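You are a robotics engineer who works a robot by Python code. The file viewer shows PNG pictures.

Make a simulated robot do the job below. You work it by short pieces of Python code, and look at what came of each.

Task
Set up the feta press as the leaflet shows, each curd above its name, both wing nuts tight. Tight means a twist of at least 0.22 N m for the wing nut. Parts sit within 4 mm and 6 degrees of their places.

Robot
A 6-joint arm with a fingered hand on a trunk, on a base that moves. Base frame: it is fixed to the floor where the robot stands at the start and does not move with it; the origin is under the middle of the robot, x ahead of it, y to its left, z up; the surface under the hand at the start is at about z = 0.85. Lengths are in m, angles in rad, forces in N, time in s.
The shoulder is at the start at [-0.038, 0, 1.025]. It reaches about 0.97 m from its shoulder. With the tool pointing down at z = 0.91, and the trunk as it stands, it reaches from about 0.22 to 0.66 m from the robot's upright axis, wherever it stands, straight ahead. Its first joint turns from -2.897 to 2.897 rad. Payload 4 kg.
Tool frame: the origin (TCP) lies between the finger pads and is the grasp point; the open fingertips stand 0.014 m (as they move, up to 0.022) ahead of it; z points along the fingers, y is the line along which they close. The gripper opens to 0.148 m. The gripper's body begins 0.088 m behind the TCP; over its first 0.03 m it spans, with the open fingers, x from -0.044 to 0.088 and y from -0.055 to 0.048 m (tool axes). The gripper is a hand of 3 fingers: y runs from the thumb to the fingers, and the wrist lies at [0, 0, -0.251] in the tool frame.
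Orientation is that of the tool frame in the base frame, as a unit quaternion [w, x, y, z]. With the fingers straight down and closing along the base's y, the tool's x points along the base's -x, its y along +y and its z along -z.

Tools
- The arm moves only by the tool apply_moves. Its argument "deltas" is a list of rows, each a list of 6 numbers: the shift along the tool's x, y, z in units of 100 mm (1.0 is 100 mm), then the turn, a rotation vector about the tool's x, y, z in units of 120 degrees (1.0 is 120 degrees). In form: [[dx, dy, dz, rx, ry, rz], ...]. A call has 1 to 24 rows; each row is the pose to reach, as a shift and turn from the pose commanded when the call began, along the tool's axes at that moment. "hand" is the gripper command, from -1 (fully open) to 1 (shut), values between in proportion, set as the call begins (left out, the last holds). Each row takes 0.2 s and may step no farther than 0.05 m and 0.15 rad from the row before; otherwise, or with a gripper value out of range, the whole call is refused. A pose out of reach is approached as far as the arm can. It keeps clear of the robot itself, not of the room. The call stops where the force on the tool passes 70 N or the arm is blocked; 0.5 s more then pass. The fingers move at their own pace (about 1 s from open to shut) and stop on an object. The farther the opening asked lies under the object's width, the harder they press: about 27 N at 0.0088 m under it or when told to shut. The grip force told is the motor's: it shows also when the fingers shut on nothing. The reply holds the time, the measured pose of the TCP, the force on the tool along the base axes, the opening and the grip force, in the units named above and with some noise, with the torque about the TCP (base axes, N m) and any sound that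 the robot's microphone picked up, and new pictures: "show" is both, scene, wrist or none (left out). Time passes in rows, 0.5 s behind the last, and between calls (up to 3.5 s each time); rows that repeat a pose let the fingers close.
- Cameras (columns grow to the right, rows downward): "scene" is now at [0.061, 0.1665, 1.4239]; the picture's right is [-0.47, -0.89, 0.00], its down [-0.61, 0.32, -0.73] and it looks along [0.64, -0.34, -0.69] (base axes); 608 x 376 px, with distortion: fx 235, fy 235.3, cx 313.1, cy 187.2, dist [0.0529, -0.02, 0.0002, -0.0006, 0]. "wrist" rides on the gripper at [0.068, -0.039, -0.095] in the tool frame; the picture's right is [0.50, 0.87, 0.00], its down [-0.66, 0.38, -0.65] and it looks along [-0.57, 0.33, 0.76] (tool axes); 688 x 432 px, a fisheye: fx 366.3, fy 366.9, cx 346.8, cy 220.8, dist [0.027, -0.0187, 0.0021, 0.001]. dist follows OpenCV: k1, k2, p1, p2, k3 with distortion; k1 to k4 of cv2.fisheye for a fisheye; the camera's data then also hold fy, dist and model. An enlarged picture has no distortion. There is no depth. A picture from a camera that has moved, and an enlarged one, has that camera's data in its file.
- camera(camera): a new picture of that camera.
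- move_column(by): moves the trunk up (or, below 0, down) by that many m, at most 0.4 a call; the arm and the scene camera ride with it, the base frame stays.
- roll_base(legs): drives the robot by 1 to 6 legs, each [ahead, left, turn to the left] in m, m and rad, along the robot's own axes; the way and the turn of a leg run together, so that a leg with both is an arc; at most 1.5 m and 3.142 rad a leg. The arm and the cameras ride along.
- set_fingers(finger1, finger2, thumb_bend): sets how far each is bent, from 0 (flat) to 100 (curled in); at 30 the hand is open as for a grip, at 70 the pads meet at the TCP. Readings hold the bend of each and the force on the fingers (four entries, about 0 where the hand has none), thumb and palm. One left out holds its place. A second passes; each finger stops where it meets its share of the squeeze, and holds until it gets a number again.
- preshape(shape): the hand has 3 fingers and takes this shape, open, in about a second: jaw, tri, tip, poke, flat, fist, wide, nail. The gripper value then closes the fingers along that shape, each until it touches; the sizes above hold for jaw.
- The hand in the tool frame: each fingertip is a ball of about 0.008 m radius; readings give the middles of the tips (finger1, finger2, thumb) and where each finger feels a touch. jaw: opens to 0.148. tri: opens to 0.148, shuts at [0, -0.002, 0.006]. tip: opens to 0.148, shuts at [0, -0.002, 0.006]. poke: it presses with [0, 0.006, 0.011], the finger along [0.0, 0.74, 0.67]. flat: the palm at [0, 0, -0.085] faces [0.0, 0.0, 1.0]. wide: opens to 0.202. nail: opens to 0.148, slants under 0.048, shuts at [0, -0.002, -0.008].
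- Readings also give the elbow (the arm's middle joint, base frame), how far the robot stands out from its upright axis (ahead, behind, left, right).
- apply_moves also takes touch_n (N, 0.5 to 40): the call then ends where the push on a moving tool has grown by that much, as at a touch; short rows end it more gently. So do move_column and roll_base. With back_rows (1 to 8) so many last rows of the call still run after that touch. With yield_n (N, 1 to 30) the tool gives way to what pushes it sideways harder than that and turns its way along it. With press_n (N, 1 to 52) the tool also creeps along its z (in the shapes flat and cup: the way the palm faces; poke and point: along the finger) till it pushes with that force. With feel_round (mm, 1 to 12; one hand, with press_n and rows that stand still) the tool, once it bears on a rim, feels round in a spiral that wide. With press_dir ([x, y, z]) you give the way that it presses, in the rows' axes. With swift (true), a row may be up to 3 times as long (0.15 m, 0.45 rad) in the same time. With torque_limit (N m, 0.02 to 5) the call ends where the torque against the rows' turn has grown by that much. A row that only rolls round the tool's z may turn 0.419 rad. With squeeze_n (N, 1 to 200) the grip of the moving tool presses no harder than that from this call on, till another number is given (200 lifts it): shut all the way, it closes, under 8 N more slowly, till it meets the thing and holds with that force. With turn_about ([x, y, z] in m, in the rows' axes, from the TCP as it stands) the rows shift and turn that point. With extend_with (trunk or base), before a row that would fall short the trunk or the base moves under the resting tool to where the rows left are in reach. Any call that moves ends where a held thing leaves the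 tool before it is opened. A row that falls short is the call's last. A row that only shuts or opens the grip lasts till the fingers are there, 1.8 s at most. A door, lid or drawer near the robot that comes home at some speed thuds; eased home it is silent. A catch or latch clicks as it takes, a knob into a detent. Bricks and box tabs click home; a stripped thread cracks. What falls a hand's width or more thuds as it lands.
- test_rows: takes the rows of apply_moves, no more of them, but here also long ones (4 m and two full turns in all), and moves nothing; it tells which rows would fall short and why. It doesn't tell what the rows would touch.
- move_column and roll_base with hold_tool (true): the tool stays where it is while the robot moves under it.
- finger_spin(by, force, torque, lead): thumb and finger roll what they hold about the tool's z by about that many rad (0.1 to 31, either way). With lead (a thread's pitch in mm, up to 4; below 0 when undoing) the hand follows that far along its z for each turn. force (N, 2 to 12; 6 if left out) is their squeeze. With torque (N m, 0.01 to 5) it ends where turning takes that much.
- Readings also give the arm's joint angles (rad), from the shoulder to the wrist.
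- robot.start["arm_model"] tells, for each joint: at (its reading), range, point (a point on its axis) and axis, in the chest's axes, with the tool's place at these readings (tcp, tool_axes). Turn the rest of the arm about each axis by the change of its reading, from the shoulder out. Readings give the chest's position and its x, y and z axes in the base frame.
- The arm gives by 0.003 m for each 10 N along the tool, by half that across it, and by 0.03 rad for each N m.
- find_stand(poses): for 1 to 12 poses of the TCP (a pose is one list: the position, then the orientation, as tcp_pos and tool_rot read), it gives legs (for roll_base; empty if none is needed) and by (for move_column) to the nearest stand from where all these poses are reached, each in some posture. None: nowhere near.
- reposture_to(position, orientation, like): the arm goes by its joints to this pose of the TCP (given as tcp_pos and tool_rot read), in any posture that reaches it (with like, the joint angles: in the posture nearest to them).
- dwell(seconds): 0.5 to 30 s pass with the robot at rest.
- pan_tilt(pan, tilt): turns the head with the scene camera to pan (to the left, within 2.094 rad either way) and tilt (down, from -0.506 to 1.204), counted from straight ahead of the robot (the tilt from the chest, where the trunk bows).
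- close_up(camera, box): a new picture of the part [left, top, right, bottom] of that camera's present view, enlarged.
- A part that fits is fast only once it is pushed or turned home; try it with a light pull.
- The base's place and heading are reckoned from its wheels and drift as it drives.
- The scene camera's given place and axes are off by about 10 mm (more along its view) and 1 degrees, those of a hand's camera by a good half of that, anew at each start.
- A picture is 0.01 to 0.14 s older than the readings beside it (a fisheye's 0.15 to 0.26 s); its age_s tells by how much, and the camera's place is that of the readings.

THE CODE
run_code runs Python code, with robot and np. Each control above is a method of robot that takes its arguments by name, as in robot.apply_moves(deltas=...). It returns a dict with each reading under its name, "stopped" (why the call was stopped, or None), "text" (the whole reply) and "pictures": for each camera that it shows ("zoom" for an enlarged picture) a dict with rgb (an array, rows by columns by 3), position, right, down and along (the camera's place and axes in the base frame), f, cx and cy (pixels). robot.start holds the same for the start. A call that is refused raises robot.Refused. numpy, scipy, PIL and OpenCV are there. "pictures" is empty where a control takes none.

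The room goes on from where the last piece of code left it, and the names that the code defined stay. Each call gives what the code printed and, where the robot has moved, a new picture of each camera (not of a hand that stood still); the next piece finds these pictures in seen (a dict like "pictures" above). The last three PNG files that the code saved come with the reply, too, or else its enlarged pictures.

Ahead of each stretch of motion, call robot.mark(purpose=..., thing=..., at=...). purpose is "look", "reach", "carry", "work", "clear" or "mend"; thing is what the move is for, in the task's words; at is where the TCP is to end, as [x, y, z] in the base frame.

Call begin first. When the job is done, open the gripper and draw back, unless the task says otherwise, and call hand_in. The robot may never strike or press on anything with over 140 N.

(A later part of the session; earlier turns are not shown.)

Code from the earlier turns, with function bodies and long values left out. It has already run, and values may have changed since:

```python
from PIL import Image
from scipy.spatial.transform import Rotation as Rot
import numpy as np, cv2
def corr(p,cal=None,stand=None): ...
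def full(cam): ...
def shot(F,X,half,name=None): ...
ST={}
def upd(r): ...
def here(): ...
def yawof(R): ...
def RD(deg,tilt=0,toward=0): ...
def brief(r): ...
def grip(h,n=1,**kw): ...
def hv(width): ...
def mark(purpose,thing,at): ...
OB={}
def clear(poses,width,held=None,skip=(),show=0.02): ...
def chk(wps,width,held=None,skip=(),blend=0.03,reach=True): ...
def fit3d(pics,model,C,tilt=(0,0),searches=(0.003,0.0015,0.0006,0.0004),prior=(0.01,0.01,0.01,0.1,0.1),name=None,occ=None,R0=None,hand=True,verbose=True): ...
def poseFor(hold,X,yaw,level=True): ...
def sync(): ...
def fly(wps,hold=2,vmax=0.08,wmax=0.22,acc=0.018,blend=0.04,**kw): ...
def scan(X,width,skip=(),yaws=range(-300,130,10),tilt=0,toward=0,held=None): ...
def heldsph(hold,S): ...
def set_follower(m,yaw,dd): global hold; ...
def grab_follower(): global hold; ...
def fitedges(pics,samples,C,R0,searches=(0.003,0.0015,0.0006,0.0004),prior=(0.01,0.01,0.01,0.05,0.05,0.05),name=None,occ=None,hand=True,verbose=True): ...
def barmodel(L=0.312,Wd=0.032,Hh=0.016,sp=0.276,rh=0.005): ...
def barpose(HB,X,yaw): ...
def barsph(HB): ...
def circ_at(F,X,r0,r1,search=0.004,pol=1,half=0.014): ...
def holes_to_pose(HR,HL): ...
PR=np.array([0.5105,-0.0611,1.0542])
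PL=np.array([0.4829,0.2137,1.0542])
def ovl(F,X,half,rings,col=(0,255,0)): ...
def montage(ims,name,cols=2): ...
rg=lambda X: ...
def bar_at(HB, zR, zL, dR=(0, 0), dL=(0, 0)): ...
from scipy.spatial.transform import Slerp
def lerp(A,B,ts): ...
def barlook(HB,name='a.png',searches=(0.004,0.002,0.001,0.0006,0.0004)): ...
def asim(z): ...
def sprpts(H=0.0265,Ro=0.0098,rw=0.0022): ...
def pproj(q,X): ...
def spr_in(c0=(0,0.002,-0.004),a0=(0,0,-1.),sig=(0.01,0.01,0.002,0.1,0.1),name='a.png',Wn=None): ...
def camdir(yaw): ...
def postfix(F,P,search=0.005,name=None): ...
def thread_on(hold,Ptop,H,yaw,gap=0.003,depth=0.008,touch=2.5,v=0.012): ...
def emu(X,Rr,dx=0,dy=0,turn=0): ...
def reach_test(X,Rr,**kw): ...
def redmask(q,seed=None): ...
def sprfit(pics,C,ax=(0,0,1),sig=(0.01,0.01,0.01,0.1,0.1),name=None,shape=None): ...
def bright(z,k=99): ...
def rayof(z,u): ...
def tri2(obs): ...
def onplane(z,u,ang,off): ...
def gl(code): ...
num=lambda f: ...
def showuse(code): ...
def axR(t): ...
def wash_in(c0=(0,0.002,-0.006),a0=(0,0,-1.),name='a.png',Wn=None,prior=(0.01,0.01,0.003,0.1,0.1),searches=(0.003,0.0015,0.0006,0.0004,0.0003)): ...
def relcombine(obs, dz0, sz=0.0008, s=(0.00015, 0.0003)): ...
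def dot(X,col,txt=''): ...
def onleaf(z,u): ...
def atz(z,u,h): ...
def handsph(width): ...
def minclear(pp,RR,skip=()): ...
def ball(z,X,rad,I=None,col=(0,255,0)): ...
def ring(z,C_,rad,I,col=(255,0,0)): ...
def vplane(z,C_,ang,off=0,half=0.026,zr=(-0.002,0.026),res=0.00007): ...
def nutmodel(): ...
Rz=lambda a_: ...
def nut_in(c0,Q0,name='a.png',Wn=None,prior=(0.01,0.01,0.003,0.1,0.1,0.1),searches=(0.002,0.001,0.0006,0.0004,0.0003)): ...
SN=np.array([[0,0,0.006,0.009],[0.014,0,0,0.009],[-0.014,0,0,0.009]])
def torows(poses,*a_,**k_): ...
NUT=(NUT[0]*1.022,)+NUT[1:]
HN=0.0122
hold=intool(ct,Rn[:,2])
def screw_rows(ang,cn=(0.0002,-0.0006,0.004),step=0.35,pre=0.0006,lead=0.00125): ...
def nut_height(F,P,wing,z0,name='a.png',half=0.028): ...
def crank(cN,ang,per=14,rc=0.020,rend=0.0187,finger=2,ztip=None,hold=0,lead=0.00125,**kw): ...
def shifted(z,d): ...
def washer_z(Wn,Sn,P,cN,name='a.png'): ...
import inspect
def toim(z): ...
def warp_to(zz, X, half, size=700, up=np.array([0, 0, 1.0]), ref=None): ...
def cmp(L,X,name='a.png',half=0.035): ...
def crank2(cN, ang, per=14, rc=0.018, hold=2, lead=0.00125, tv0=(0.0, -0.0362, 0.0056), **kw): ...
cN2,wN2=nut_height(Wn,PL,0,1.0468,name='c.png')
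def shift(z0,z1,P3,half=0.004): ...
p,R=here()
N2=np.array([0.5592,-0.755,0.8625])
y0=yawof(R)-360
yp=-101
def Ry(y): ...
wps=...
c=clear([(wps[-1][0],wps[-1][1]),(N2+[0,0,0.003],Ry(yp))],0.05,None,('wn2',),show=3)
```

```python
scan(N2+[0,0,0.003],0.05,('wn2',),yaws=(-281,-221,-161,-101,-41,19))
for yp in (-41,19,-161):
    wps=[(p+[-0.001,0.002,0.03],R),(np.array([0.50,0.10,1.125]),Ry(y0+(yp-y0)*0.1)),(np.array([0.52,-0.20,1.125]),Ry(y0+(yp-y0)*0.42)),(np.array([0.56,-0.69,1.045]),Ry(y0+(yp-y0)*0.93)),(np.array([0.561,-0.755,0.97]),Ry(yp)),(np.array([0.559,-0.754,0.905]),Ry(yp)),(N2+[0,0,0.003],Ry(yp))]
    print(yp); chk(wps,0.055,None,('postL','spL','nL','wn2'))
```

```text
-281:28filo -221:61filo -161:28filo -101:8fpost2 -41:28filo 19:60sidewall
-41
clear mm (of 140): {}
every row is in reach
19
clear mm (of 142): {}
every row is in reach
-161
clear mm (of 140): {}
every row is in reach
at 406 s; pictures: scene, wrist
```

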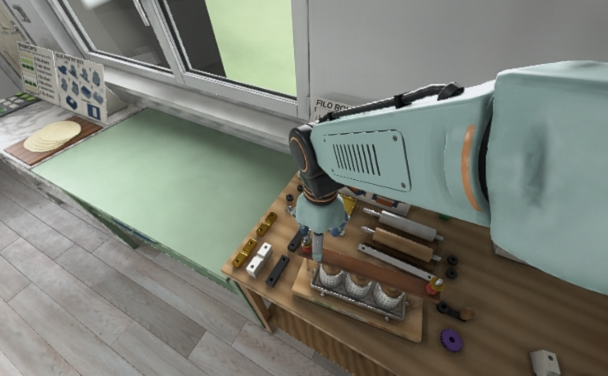

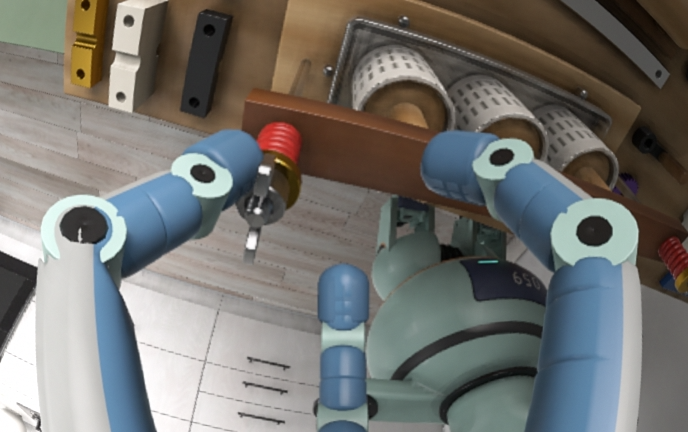

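```python
scan(N2+[0,0,0.003],0.04,('wn2',),yaws=range(-125,-75,4))
S=handsph(0.04); S=np.array(S); print(S.shape); print(S[np.hypot(S[:,0],S[:,1])+S[:,3]>0.085].round(3))
print(hold)
```

```text
-125:34fpost2 -121:29fpost2 -117:24fpost2 -113:19fpost2 -109:14fpost2 -105:10fpost2 -101:8fpost2 -97:6fpost2 -93:6fpost2 -89:8fpost2 -85:11fpost2 -81:14fpost2 -77:19fpost2
(63, 4)
[[ 0.074 -0.043 -0.105  0.021]]
(array([-0.00003476, -0.00043403,  0.00402627]), array([ 0.00872898, -0.01400145, -0.99986387]))
at 406 s; pictures: none, as the robot has not moved
```

```python
yp=-106
p,R=here()
wps=[(p+[-0.001,0.002,0.03],R),(np.array([0.50,0.10,1.125]),Ry(y0+(yp-y0)*0.1)),(np.array([0.52,-0.20,1.125]),Ry(y0+(yp-y0)*0.42)),(np.array([0.56,-0.69,1.045]),Ry(y0+(yp-y0)*0.93)),(np.array([0.562,-0.757,0.97]),Ry(yp)),(np.array([0.560,-0.756,0.905]),Ry(yp))]
chk(wps,0.055,None,('postL','spL','nL'))
mark('reach','wing nut',N2+[0,0,0.003])
r=fly(wps,hold=2)
Wn=sync(); p,R=here(); print(p,yawof(R))
z=shot(Wn,N2,0.035)
c,Rr=fitedges([z],NUT,N2,Rz(79),searches=(0.004,0.002,0.001,0.0006,0.0004,0.0003),prior=(0.01,0.01,0.0005,1e-4,1e-4,0.3),name='a.png',verbose=False); print(c,np.degrees(np.arctan2(Rr[1,0],Rr[0,0])))
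```

```text
clear mm (of 135): {}
every row is in reach
rows 23 k 1 t411.1 p[ 0.5581 -0.757   0.9049] yaw-106.2 tilt0.0 F[0.1, 0.3, -0.5] M[0.03, 0.02, -0.03] w0.0546 ff0.1 [0.0, 0.1, 0.0, 0.1, 0.0, 0.0] stop=None mean force: [0.07, -0.14, 0.15] joints allow a turn about the tool's z of: [3.665, -2.094]
[ 0.55671357 -0.75741349  0.90664854] -106.2046091131642
[ 0.56048455 -0.75542868  0.86254065] 76.74878500434093
at 411 s; pictures: scene, wrist, a.png
```

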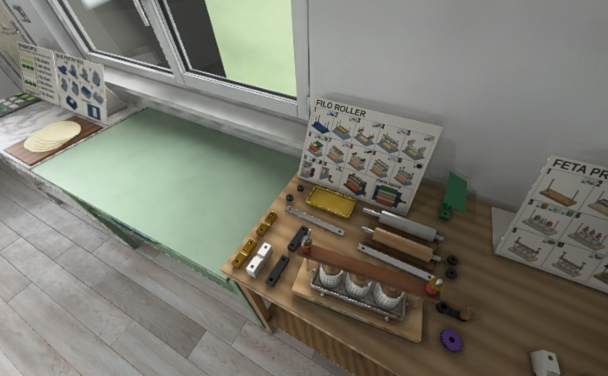

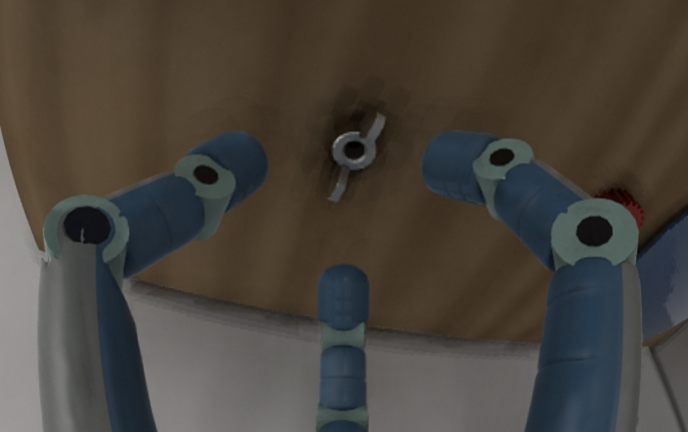

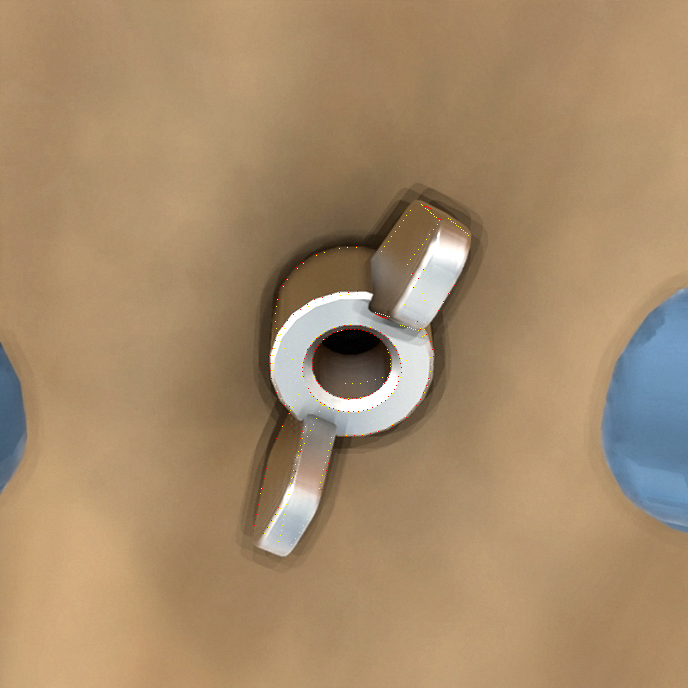

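```python
c2,Rr2=fitedges([z],NUT,c,Rr,searches=(0.0006,0.0004,0.0003,0.0003),prior=(0.01,0.01,0.01,1e-4,1e-4,0.3),name='a.png',verbose=False); print(c2,np.degrees(np.arctan2(Rr2[1,0],Rr2[0,0])))
p,R=here(); print(R.T@(c2-p),R.T@(c-p))
# the bar and both stacks, now that the view is free
Sn=full('scene'); toim(shot(Sn,(PL+PR)/2-[0,0,0.07],0.2)).resize((1216,752)).save('b.png')
```

```text
[ 0.56041994 -0.75520955  0.86295538] 76.8138930190745
[0.00310177 0.0029171  0.04369847] [0.00290891 0.00304004 0.04411306]
at 411 s; pictures: a.png, b.png
```

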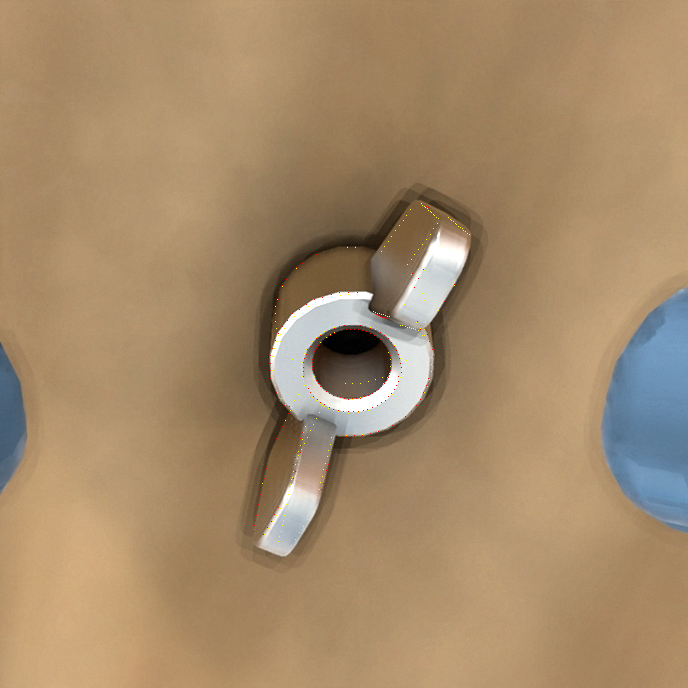

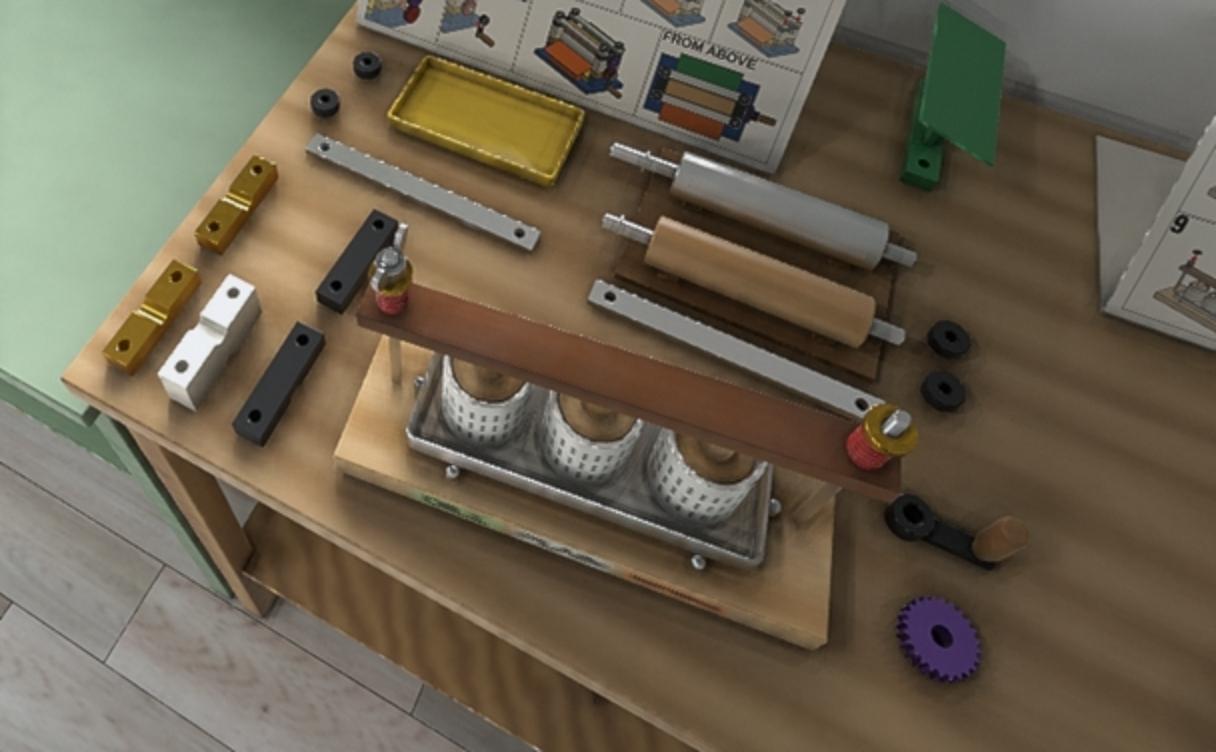

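```python
N2=(c+c2)/2; Rg=RD(-104.5)
p,R=here(); tg=N2-Rg@np.array([0,-0.0012,0.0032])
sl=Slerp([0,1],Rot.from_matrix([R,Rg]))
fr=[0.12,0.3,0.5,0.7,0.87,0.96,1.0]
poses=[(p+(tg-p)*[min(1,f*1.8),min(1,f*1.8),f],sl(min(1,f*1.8)).as_matrix()) for f in fr]; poses+=poses[-1:]*2
r=upd(robot.apply_moves(deltas=torows(poses),hand=hv(0.040),touch_n=5)); brief(r)
Q0=np.array([[1,0,0],[0,-1,0],[0,0,-1.]])
p,R=here(); Q0=R.T@Rz(76.8)
Wn,cc,Rr,h=nut_in((0,-0.0012,0.0032),Q0)
```

```text
t413.5 p[ 0.5632 -0.7563  0.8654] yaw-104.6 tilt0.2 F[-0.5, -0.7, 1.1] M[-0.01, -0.01, -0.03] w0.0397 ff0.0 [0.0, 0.2, 0.1, 0.0, 0.0, 0.0] stop=None mean force: [-0.15, -0.24, 0.45] joints allow a turn about the tool's z of: [3.665, -2.094]
nut [ 0.5611 -0.7548  0.8631] up [0.011 0.012 1.   ] wing deg 77.1 | in tool [ 0.0007 -0.0014  0.0026] up [ 0.015  0.008 -1.   ] wing [ 0.999 -0.03   0.015]
at 414 s; pictures: scene, wrist, a.png
```

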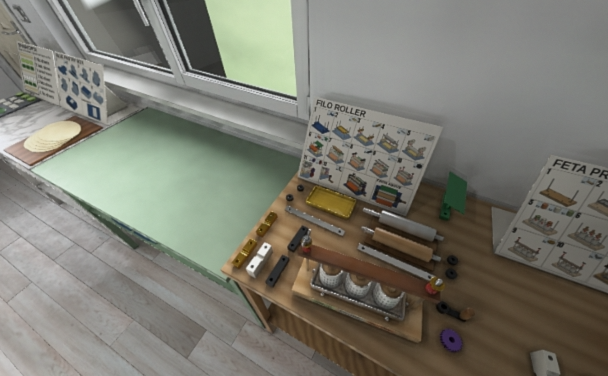

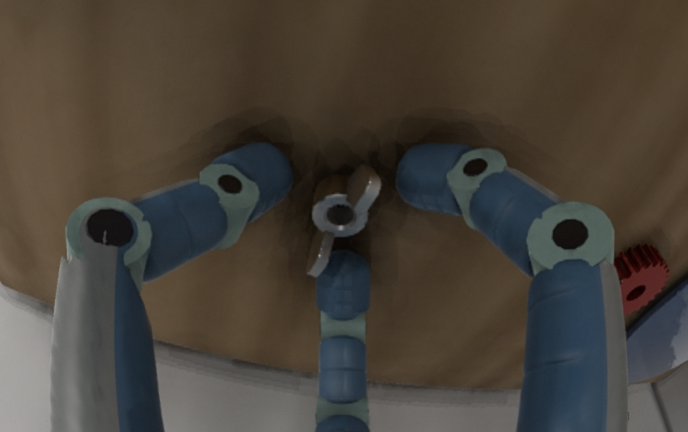

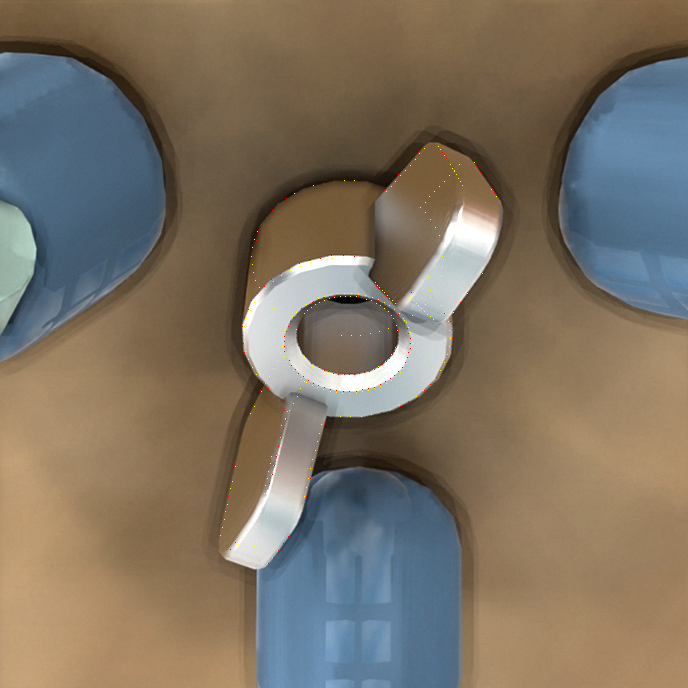

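```python
r=grip(1,squeeze_n=14)
Wn,cc,Rr,h=nut_in((0,-0.0006,0.0032),Q0); print(ST['r']['finger forces'],ST['r']['fingertips'])
```

```text
t415.0 p[ 0.5636 -0.7566  0.8661] yaw-104.6 tilt0.2 F[0.9, 0.5, 1.4] M[0.03, -0.05, -0.01] w0.0148 ff7.7 [3.2, 0.3, 0.0, 0.0, 1.1, 0.1] stop=None mean force: [-0.06, 0.02, 0.24] touch: [[0.011, 0.0045, 0.0118], -, [-0.0001, -0.0101, 0.0057]] joints allow a turn about the tool's z of: [3.665, -2.094]
nut [ 0.5615 -0.7536  0.8626] up [0.017 0.021 1.   ] wing deg 74.6 | in tool [ 0.0005 -0.0006  0.0031] up [ 0.026  0.012 -1.   ] wing [1.    0.015 0.027]
[3.2, 0.3, 0.0, 0.0, 1.1, 0.1] [[0.0122, 0.008, 0.0077], [-0.0149, 0.009, 0.0061], [0.0007, -0.017, 0.0059]]
at 415 s; pictures: scene, wrist, a.png
```

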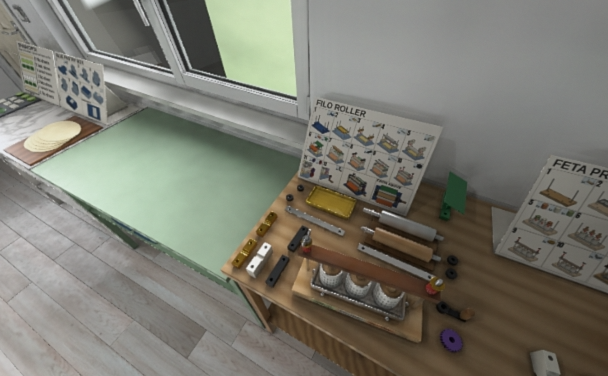

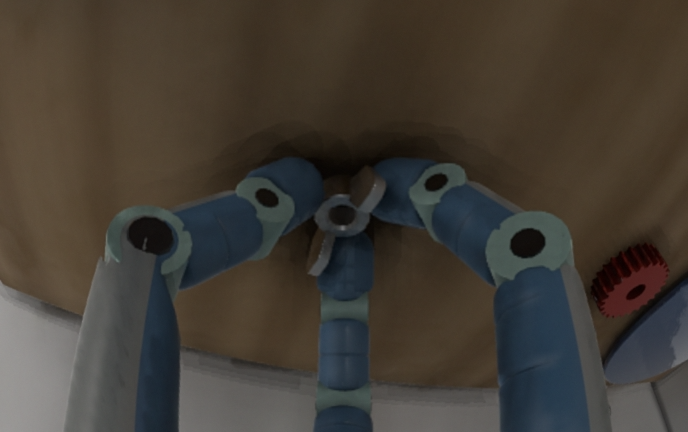

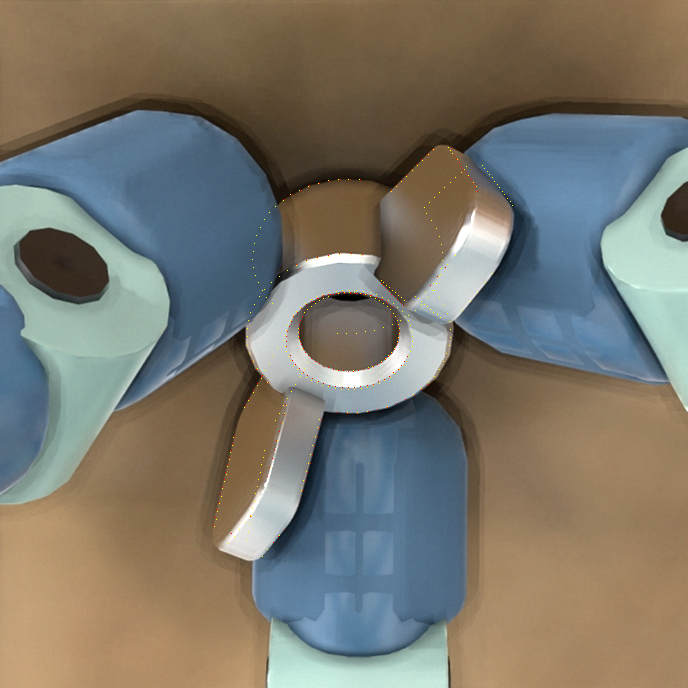

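```python
hold=(h[0].copy(),np.array([0,0,-1.]))
p,R=here(); yh=92; y0=yawof(R)
Xh=PR+[0,0,HN+0.010]-0.010*camdir(yh)
ph,Rh=poseFor(hold,Xh,yh)
wps=[(p+[0.001,-0.002,0.03],R),(p+[0.002,-0.003,0.10],R),(np.array([0.555,-0.68,1.06]),RD(y0+25)),(np.array([0.53,-0.42,1.12]),RD(y0+100)),(ph+[0.005,-0.05,0.045],RD(yh-12)),(ph,Rh)]
chk(wps,0.016,heldsph(hold,SN),('wn2',))
print(ph,Rh)
```

```text
clear mm (of 129): {'postR': (7.5, 128), 'fpost2': (12.3, 0)}
every row is in reach
[ 0.50461083 -0.05209267  1.07953362] [[ 0.0348995  -0.99939083  0.        ]
 [-0.99939083 -0.0348995   0.        ]
 [ 0.          0.         -1.        ]]
at 415 s; pictures: scene, wrist
```

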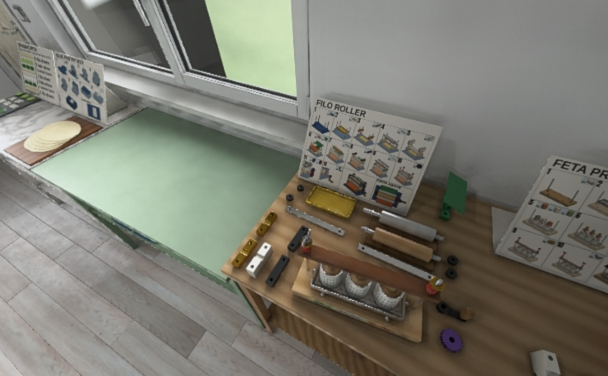

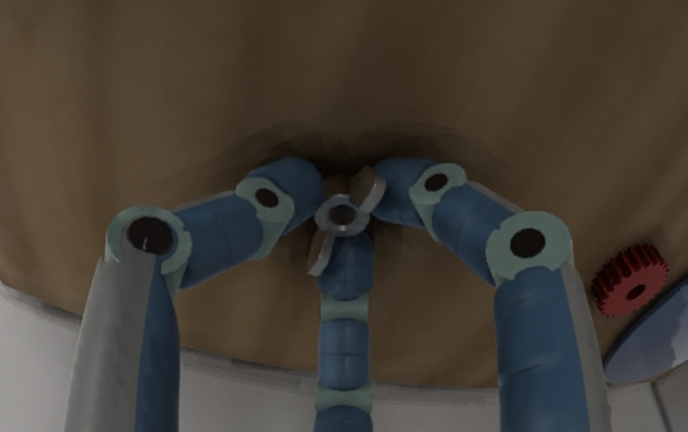

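```python
ph=ph+[0,0,0.002]; wps[-1]=(ph,Rh)
mark('carry','wing nut',PR+[0,0,0.003])
r=fly(wps,hold=2,pre=1)
Wn,cc,Rr,h=nut_in((0.0003,-0.0006,0.0035),Q0); print(ST['r']['finger forces'],ST['r']['fingertips'])
f=postfix(Wn,PR)
Sn=full('scene'); toim(shot(Sn,PR+[0,0,0.005],0.04)).resize((1216,752)).save('b.png'); toim(shot(Wn,PR+[0,0,0.008],0.03)).save('c.png')
```

```text
rows 23 k 1.2 t419.8 p[ 0.5029 -0.0538  1.0787] yaw91.9 tilt0.4 F[0.1, 0.4, 0.0] M[0.03, 0.0, -0.01] w0.0155 ff14.0 [10.9, 11.6, 0.0, 0.0, 15.7, 0.1] stop=None mean force: [0.46, 0.76, -1.08] touch: [[0.0071, 0.0019, 0.0049], [-0.0106, 0.0019, 0.0055], [0.0003, -0.011, 0.0056]] joints allow a turn about the tool's z of: [5.76, -0.175]
nut [ 0.5048 -0.0534  1.0769] up [ 0.01  -0.014  1.   ] wing deg -87.2 | in tool [ 0.0001 -0.001   0.0032] up [ 0.018 -0.007 -1.   ] wing [ 1.    -0.015  0.019]
[10.9, 11.6, 0.0, 0.0, 15.7, 0.1] [[0.01, 0.0049, 0.0048], [-0.0137, 0.0069, 0.0047], [0.0002, -0.0152, 0.0066]]
post seen [-0.58  1.39  0.  ] 0.00303 0.47
at 420 s; pictures: scene, wrist, a.png, b.png, c.png
```

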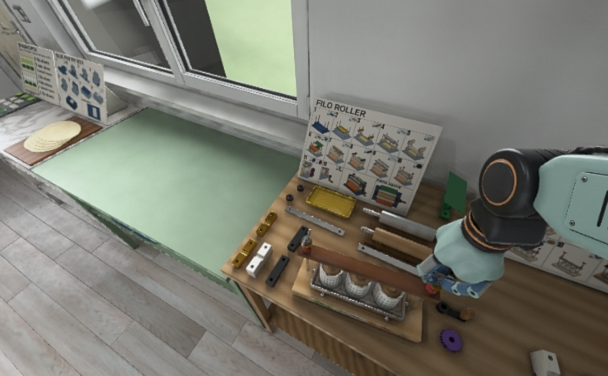

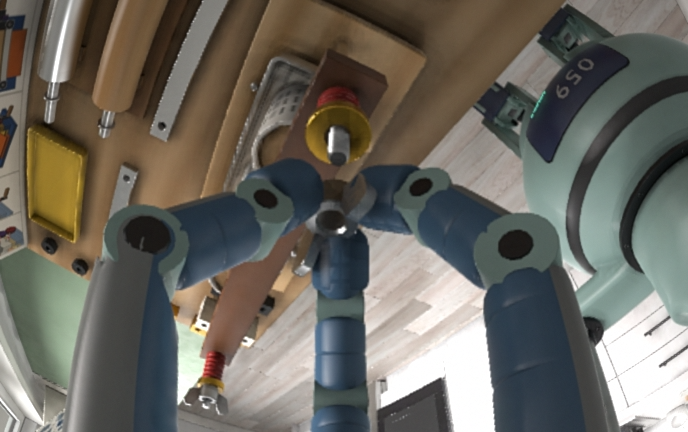

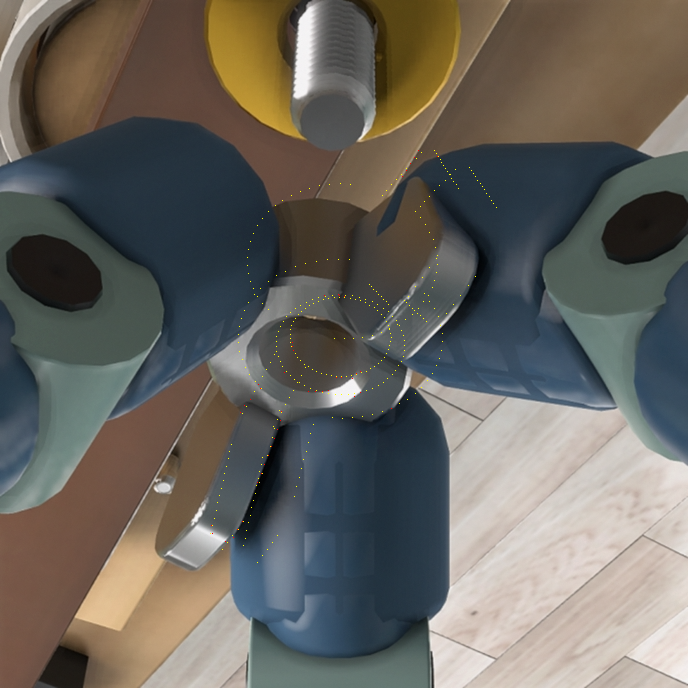

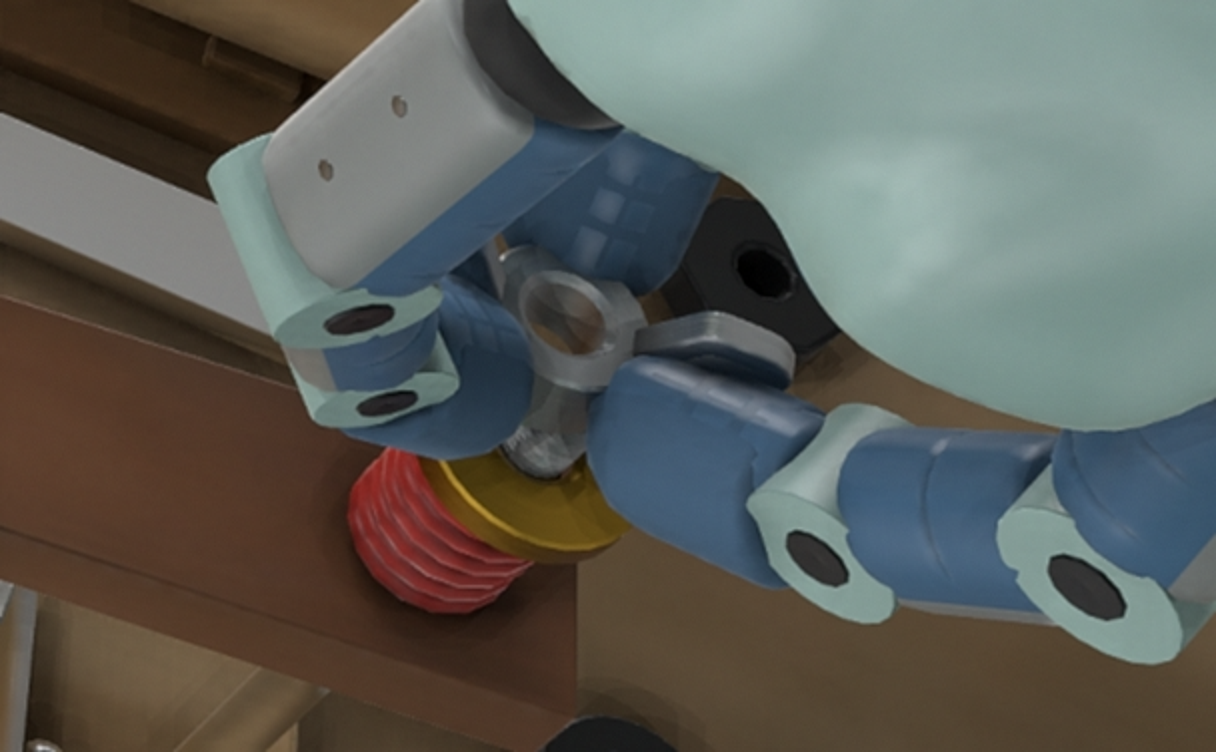

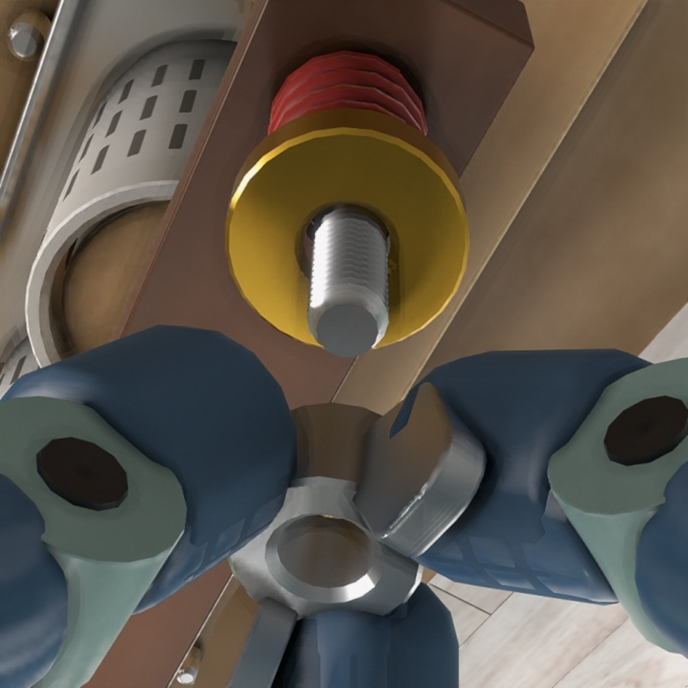

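```python
p,R=here(); C0=p+R@np.array((-0.001,-0.001,0.0035)); zW=shot(Wn,C0,0.028); zS=shot(Sn,C0,0.03)
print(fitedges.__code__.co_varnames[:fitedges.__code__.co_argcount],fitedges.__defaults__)
# picture points by hand (a.png above): hub top centre
res=[]
for dx,dy,tx,ty in [(-0.002,-0.001,0,-0.15),(-0.002,-0.0015,0.05,-0.2),(-0.0025,-0.001,-0.05,-0.1),(-0.002,-0.001,0,0.15),(-0.002,-0.002,0.1,0.15),(-0.002,-0.002,-0.1,0.15),(-0.002,-0.002,0,0)]:
    Q=Rot.from_rotvec([tx,ty,0]).as_matrix()@Q0
    c,Rr=fitedges([zW],NUT,p+R@np.array((dx,dy,0.0035)),R@Q,searches=(0.002,0.0015,0.001,0.0006,0.0004,0.0003),prior=(0.01,0.01,0.003,0.3,0.3,0.3),name='t%d.png'%len(res),verbose=False)
    res.append((c,Rr)); print((R.T@(c-p)).round(4),(R.T@Rr)[:,2].round(3),(R.T@Rr)[:,0].round(3))
montage([Image.open('t%d.png'%i).resize((500,500)) for i in range(6)],'a.png',3)
import os
for i in range(7): os.remove('t%d.png'%i)
```

```text
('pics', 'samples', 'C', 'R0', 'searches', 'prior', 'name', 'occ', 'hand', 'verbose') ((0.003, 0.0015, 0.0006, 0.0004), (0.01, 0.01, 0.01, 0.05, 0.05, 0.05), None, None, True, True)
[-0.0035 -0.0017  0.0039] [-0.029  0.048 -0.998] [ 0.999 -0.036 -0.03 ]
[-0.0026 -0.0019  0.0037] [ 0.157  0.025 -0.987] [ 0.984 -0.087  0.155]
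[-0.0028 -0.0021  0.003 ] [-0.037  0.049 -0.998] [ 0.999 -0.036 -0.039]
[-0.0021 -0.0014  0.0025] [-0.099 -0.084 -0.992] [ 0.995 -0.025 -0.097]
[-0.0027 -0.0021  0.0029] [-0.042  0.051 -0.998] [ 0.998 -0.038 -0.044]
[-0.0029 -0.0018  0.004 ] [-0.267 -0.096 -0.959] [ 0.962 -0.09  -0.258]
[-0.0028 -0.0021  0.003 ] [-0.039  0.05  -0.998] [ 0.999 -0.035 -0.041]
at 420 s; pictures: a.png
```

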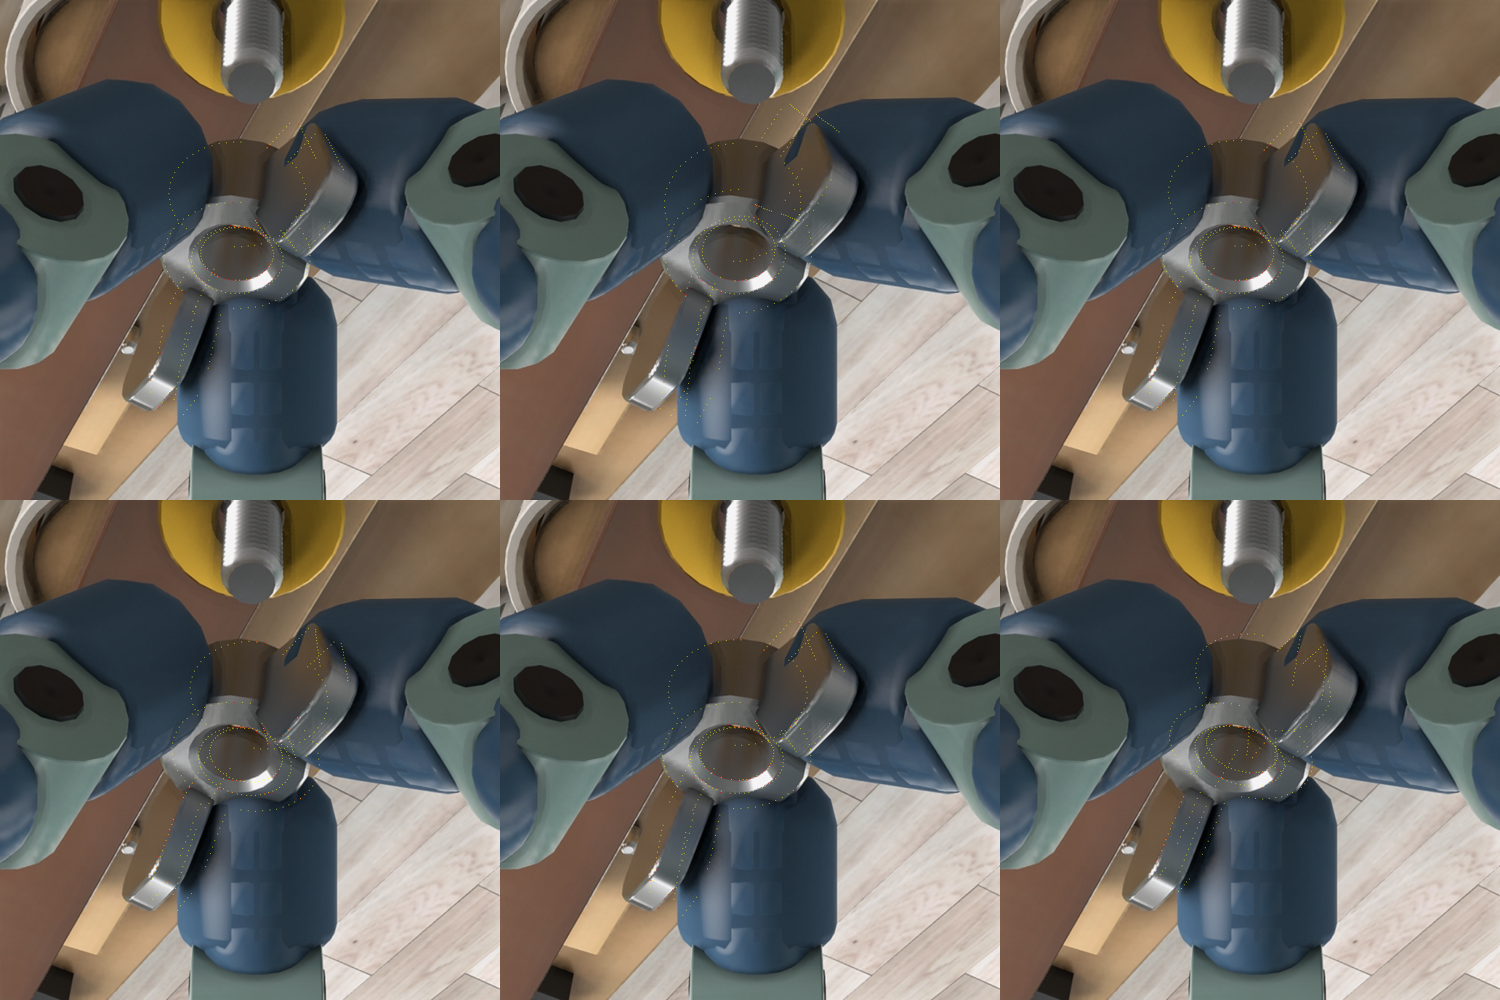

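```python
res=[]
for tz in (0.08,0.13,0.18,-0.1,-0.15,0.22):
    Q=Rot.from_rotvec([0,0,tz]).as_matrix()@Rot.from_rotvec([0.04,0.04,0]).as_matrix()@Q0
    c,Rr=fitedges([zW],NUT,p+R@np.array((-0.0028,-0.0021,0.003)),R@Q,searches=(0.001,0.0008,0.0006,0.0004,0.0003,0.0003),prior=(0.01,0.01,0.003,0.3,0.3,0.3),name='t%d.png'%len(res),verbose=False)
    res.append((c,Rr)); print((R.T@(c-p)).round(4),(R.T@Rr)[:,2].round(3),(R.T@Rr)[:,0].round(3))
montage([Image.open('t%d.png'%i).crop((120,140,560,600)) for i in range(6)],'a.png',3)
for i in range(6): os.remove('t%d.png'%i)
```

```text
[-0.0024 -0.0029  0.0023] [-0.064 -0.063 -0.996] [ 0.995  0.074 -0.069]
[-0.0025 -0.0028  0.0024] [-0.071 -0.056 -0.996] [ 0.994  0.078 -0.076]
[-0.0025 -0.0028  0.0025] [-0.071 -0.056 -0.996] [ 0.994  0.078 -0.075]
[-0.0027 -0.0022  0.0029] [-0.036  0.057 -0.998] [ 0.991 -0.128 -0.043]
[-0.0026 -0.0025  0.0027] [-0.053 -0.027 -0.998] [ 0.992 -0.114 -0.05 ]
[-0.0025 -0.0028  0.0025] [-0.071 -0.056 -0.996] [ 0.994  0.078 -0.076]
at 420 s; pictures: a.png
```

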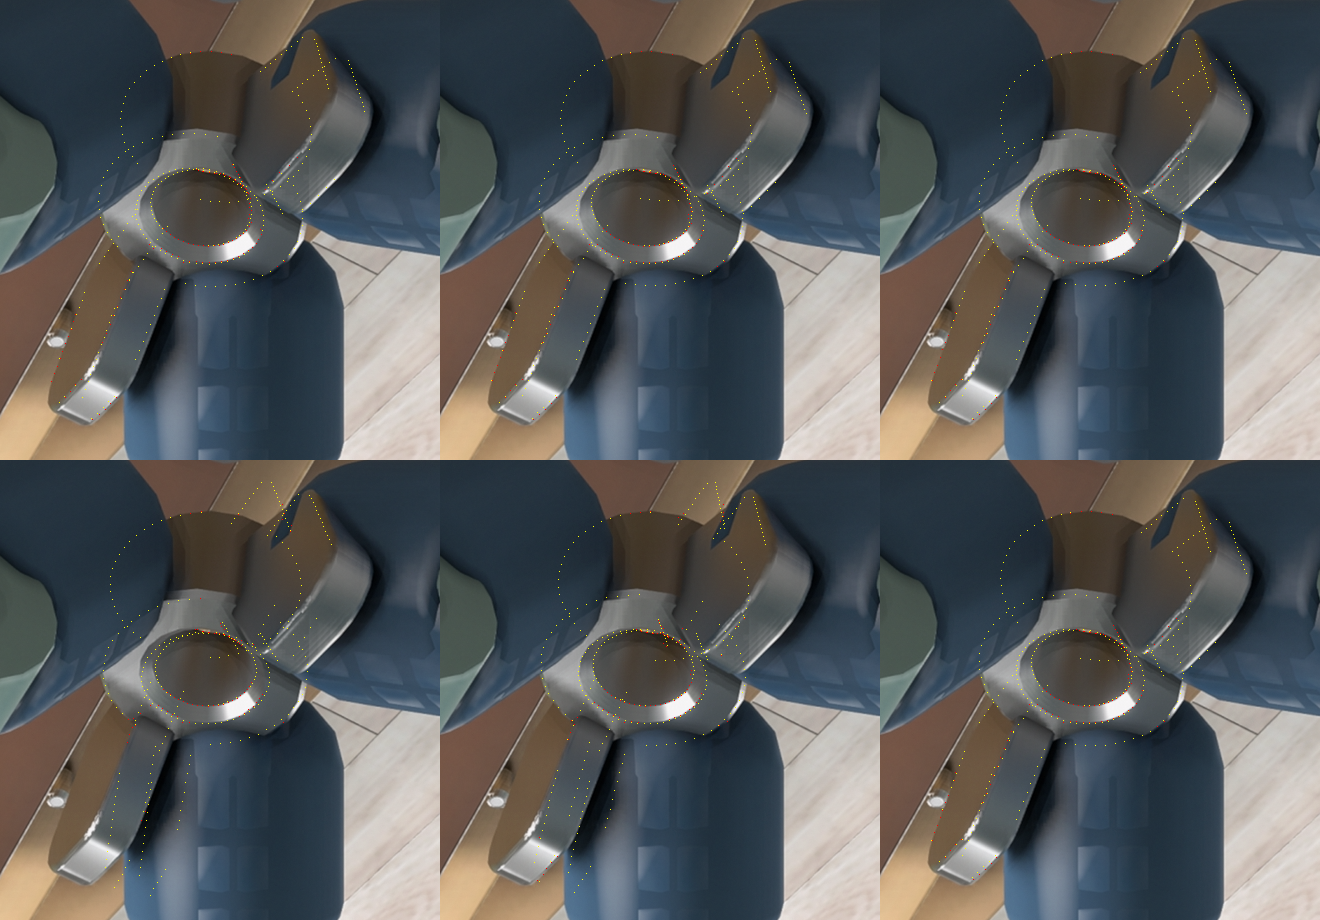

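```python
c,Rr=res[2]
cS,RS=fitedges([zS],NUT,c,Rr,searches=(0.002,0.0012,0.0008,0.0005,0.0004),prior=(0.01,0.01,1e-5,0.01,0.01,0.01),name='a.png',verbose=False)
print('wrist',c.round(4),'scene',cS.round(4))
zw_=shot(Wn,np.r_[PR[:2],1.036],0.019); zs_=shot(Sn,np.r_[PR[:2],1.036],0.019)
ww,_=fit3d([zw_],[(0.01293,-0.0005,'all'),(0.01293,-0.0055,'near')],np.r_[f['X'][:2],1.036],searches=(0.002,0.001,0.0006,0.0004,0.0003),prior=(0.01,0.01,1e-5,1e-4,1e-4),name='b.png',verbose=False)
ws,_=fit3d([zs_],[(0.01293,-0.0005,'all'),(0.01293,-0.0055,'near')],np.r_[PR[:2],1.036],searches=(0.0015,0.001,0.0006,0.0004,0.0003),prior=(0.01,0.01,1e-5,1e-4,1e-4),name='c.png',verbose=False)
print('washer',ww.round(4),ws.round(4),'post',f['X'].round(4))
d=relcombine([(corr(zW)['position'],c,ww),(corr(zS)['position'],cS,ws)],c[2]-1.036,sz=0.002)
```

```text
wrist [ 0.5065 -0.0507  1.0777] scene [ 0.5056 -0.0502  1.0777]
washer [ 0.51   -0.0594  1.036 ] [ 0.5117 -0.0613  1.036 ] post [ 0.5099 -0.0597  1.0542]
each [[-3.5, 8.7, 41.7], [-6.0, 11.1, 41.7]] -> [-4.47 10.42 39.34]
at 420 s; pictures: a.png, b.png, c.png
```

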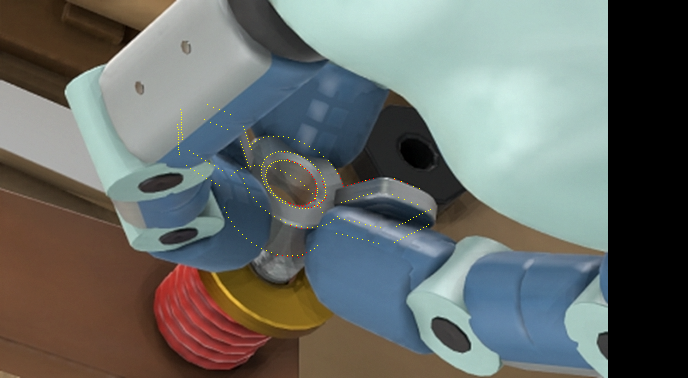

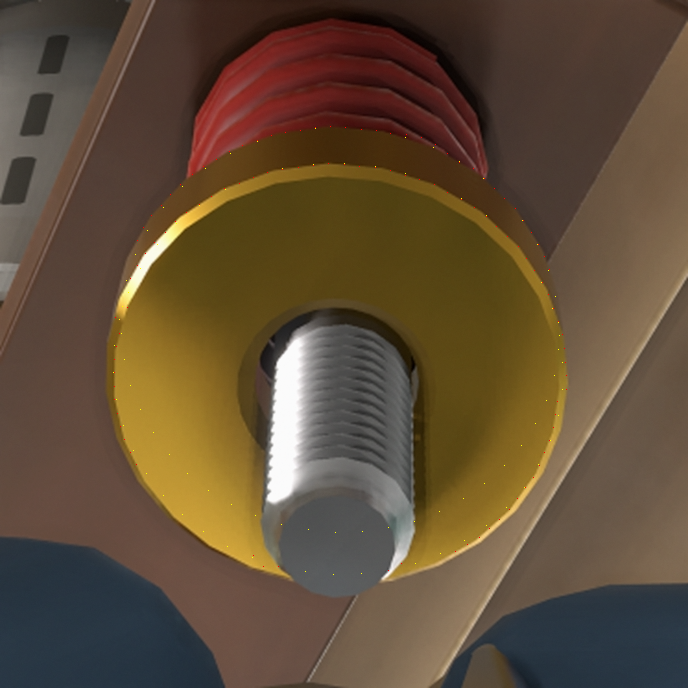

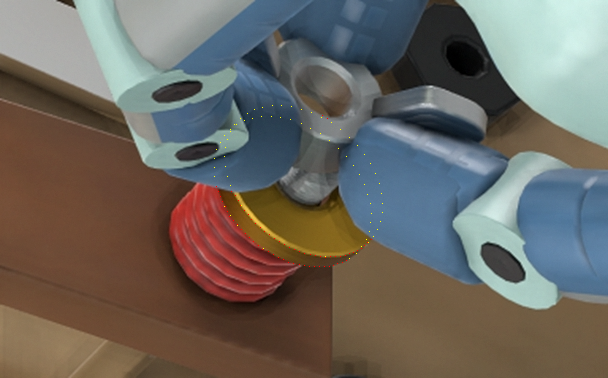

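```python
ww2,ax2=fit3d([zw_],[(0.01293,-0.0005,'all'),(0.01293,-0.0055,'near')],ww,searches=(0.0006,0.0004,0.0003,0.0003),prior=(0.01,0.01,0.01,1e-4,1e-4),name='b.png',verbose=False); print('washer free z',ww2.round(4))
c3,R3=fitedges([zW],NUT,c,Rr,searches=(0.0004,0.0003,0.0003,0.0002),prior=(0.01,0.01,0.01,0.3,0.3,0.3),name='c.png',verbose=False); print('nut free',c3.round(4),(R.T@(c3-p)).round(4),R3[:,2].round(3))
zS2=shot(Sn,c,0.024)
for dz in ([0,0,0],[0.0008,-0.0004,0],[0.0012,-0.0008,0]):
    cS2,RS2=fitedges([zS2],NUT,cS+dz,Rr,searches=(0.001,0.0008,0.0005,0.0004,0.0003),prior=(0.01,0.01,1e-5,0.1,0.1,0.1),name='a.png',verbose=False); print('scene',cS2.round(4),RS2[:,2].round(3),RS2[:,0].round(3),'wrist',Rr[:,2].round(3),Rr[:,0].round(3))
Image.open('a.png').resize((1376,756)).save('a.png')
```

```text
washer free z [ 0.5106 -0.0603  1.0387]
nut free [ 0.5066 -0.0509  1.0778] [-0.0024 -0.0029  0.0023] [0.054 0.076 0.996]
scene [ 0.5056 -0.0502  1.0777] [0.057 0.073 0.996] [-0.056 -0.995  0.076] wrist [0.055 0.077 0.996] [-0.044 -0.996  0.079]
scene [ 0.5056 -0.0502  1.0777] [0.055 0.068 0.996] [-0.053 -0.996  0.071] wrist [0.055 0.077 0.996] [-0.044 -0.996  0.079]
scene [ 0.5056 -0.0502  1.0777] [0.053 0.067 0.996] [-0.051 -0.996  0.069] wrist [0.055 0.077 0.996] [-0.044 -0.996  0.079]
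at 420 s; pictures: b.png, c.png, a.png
```

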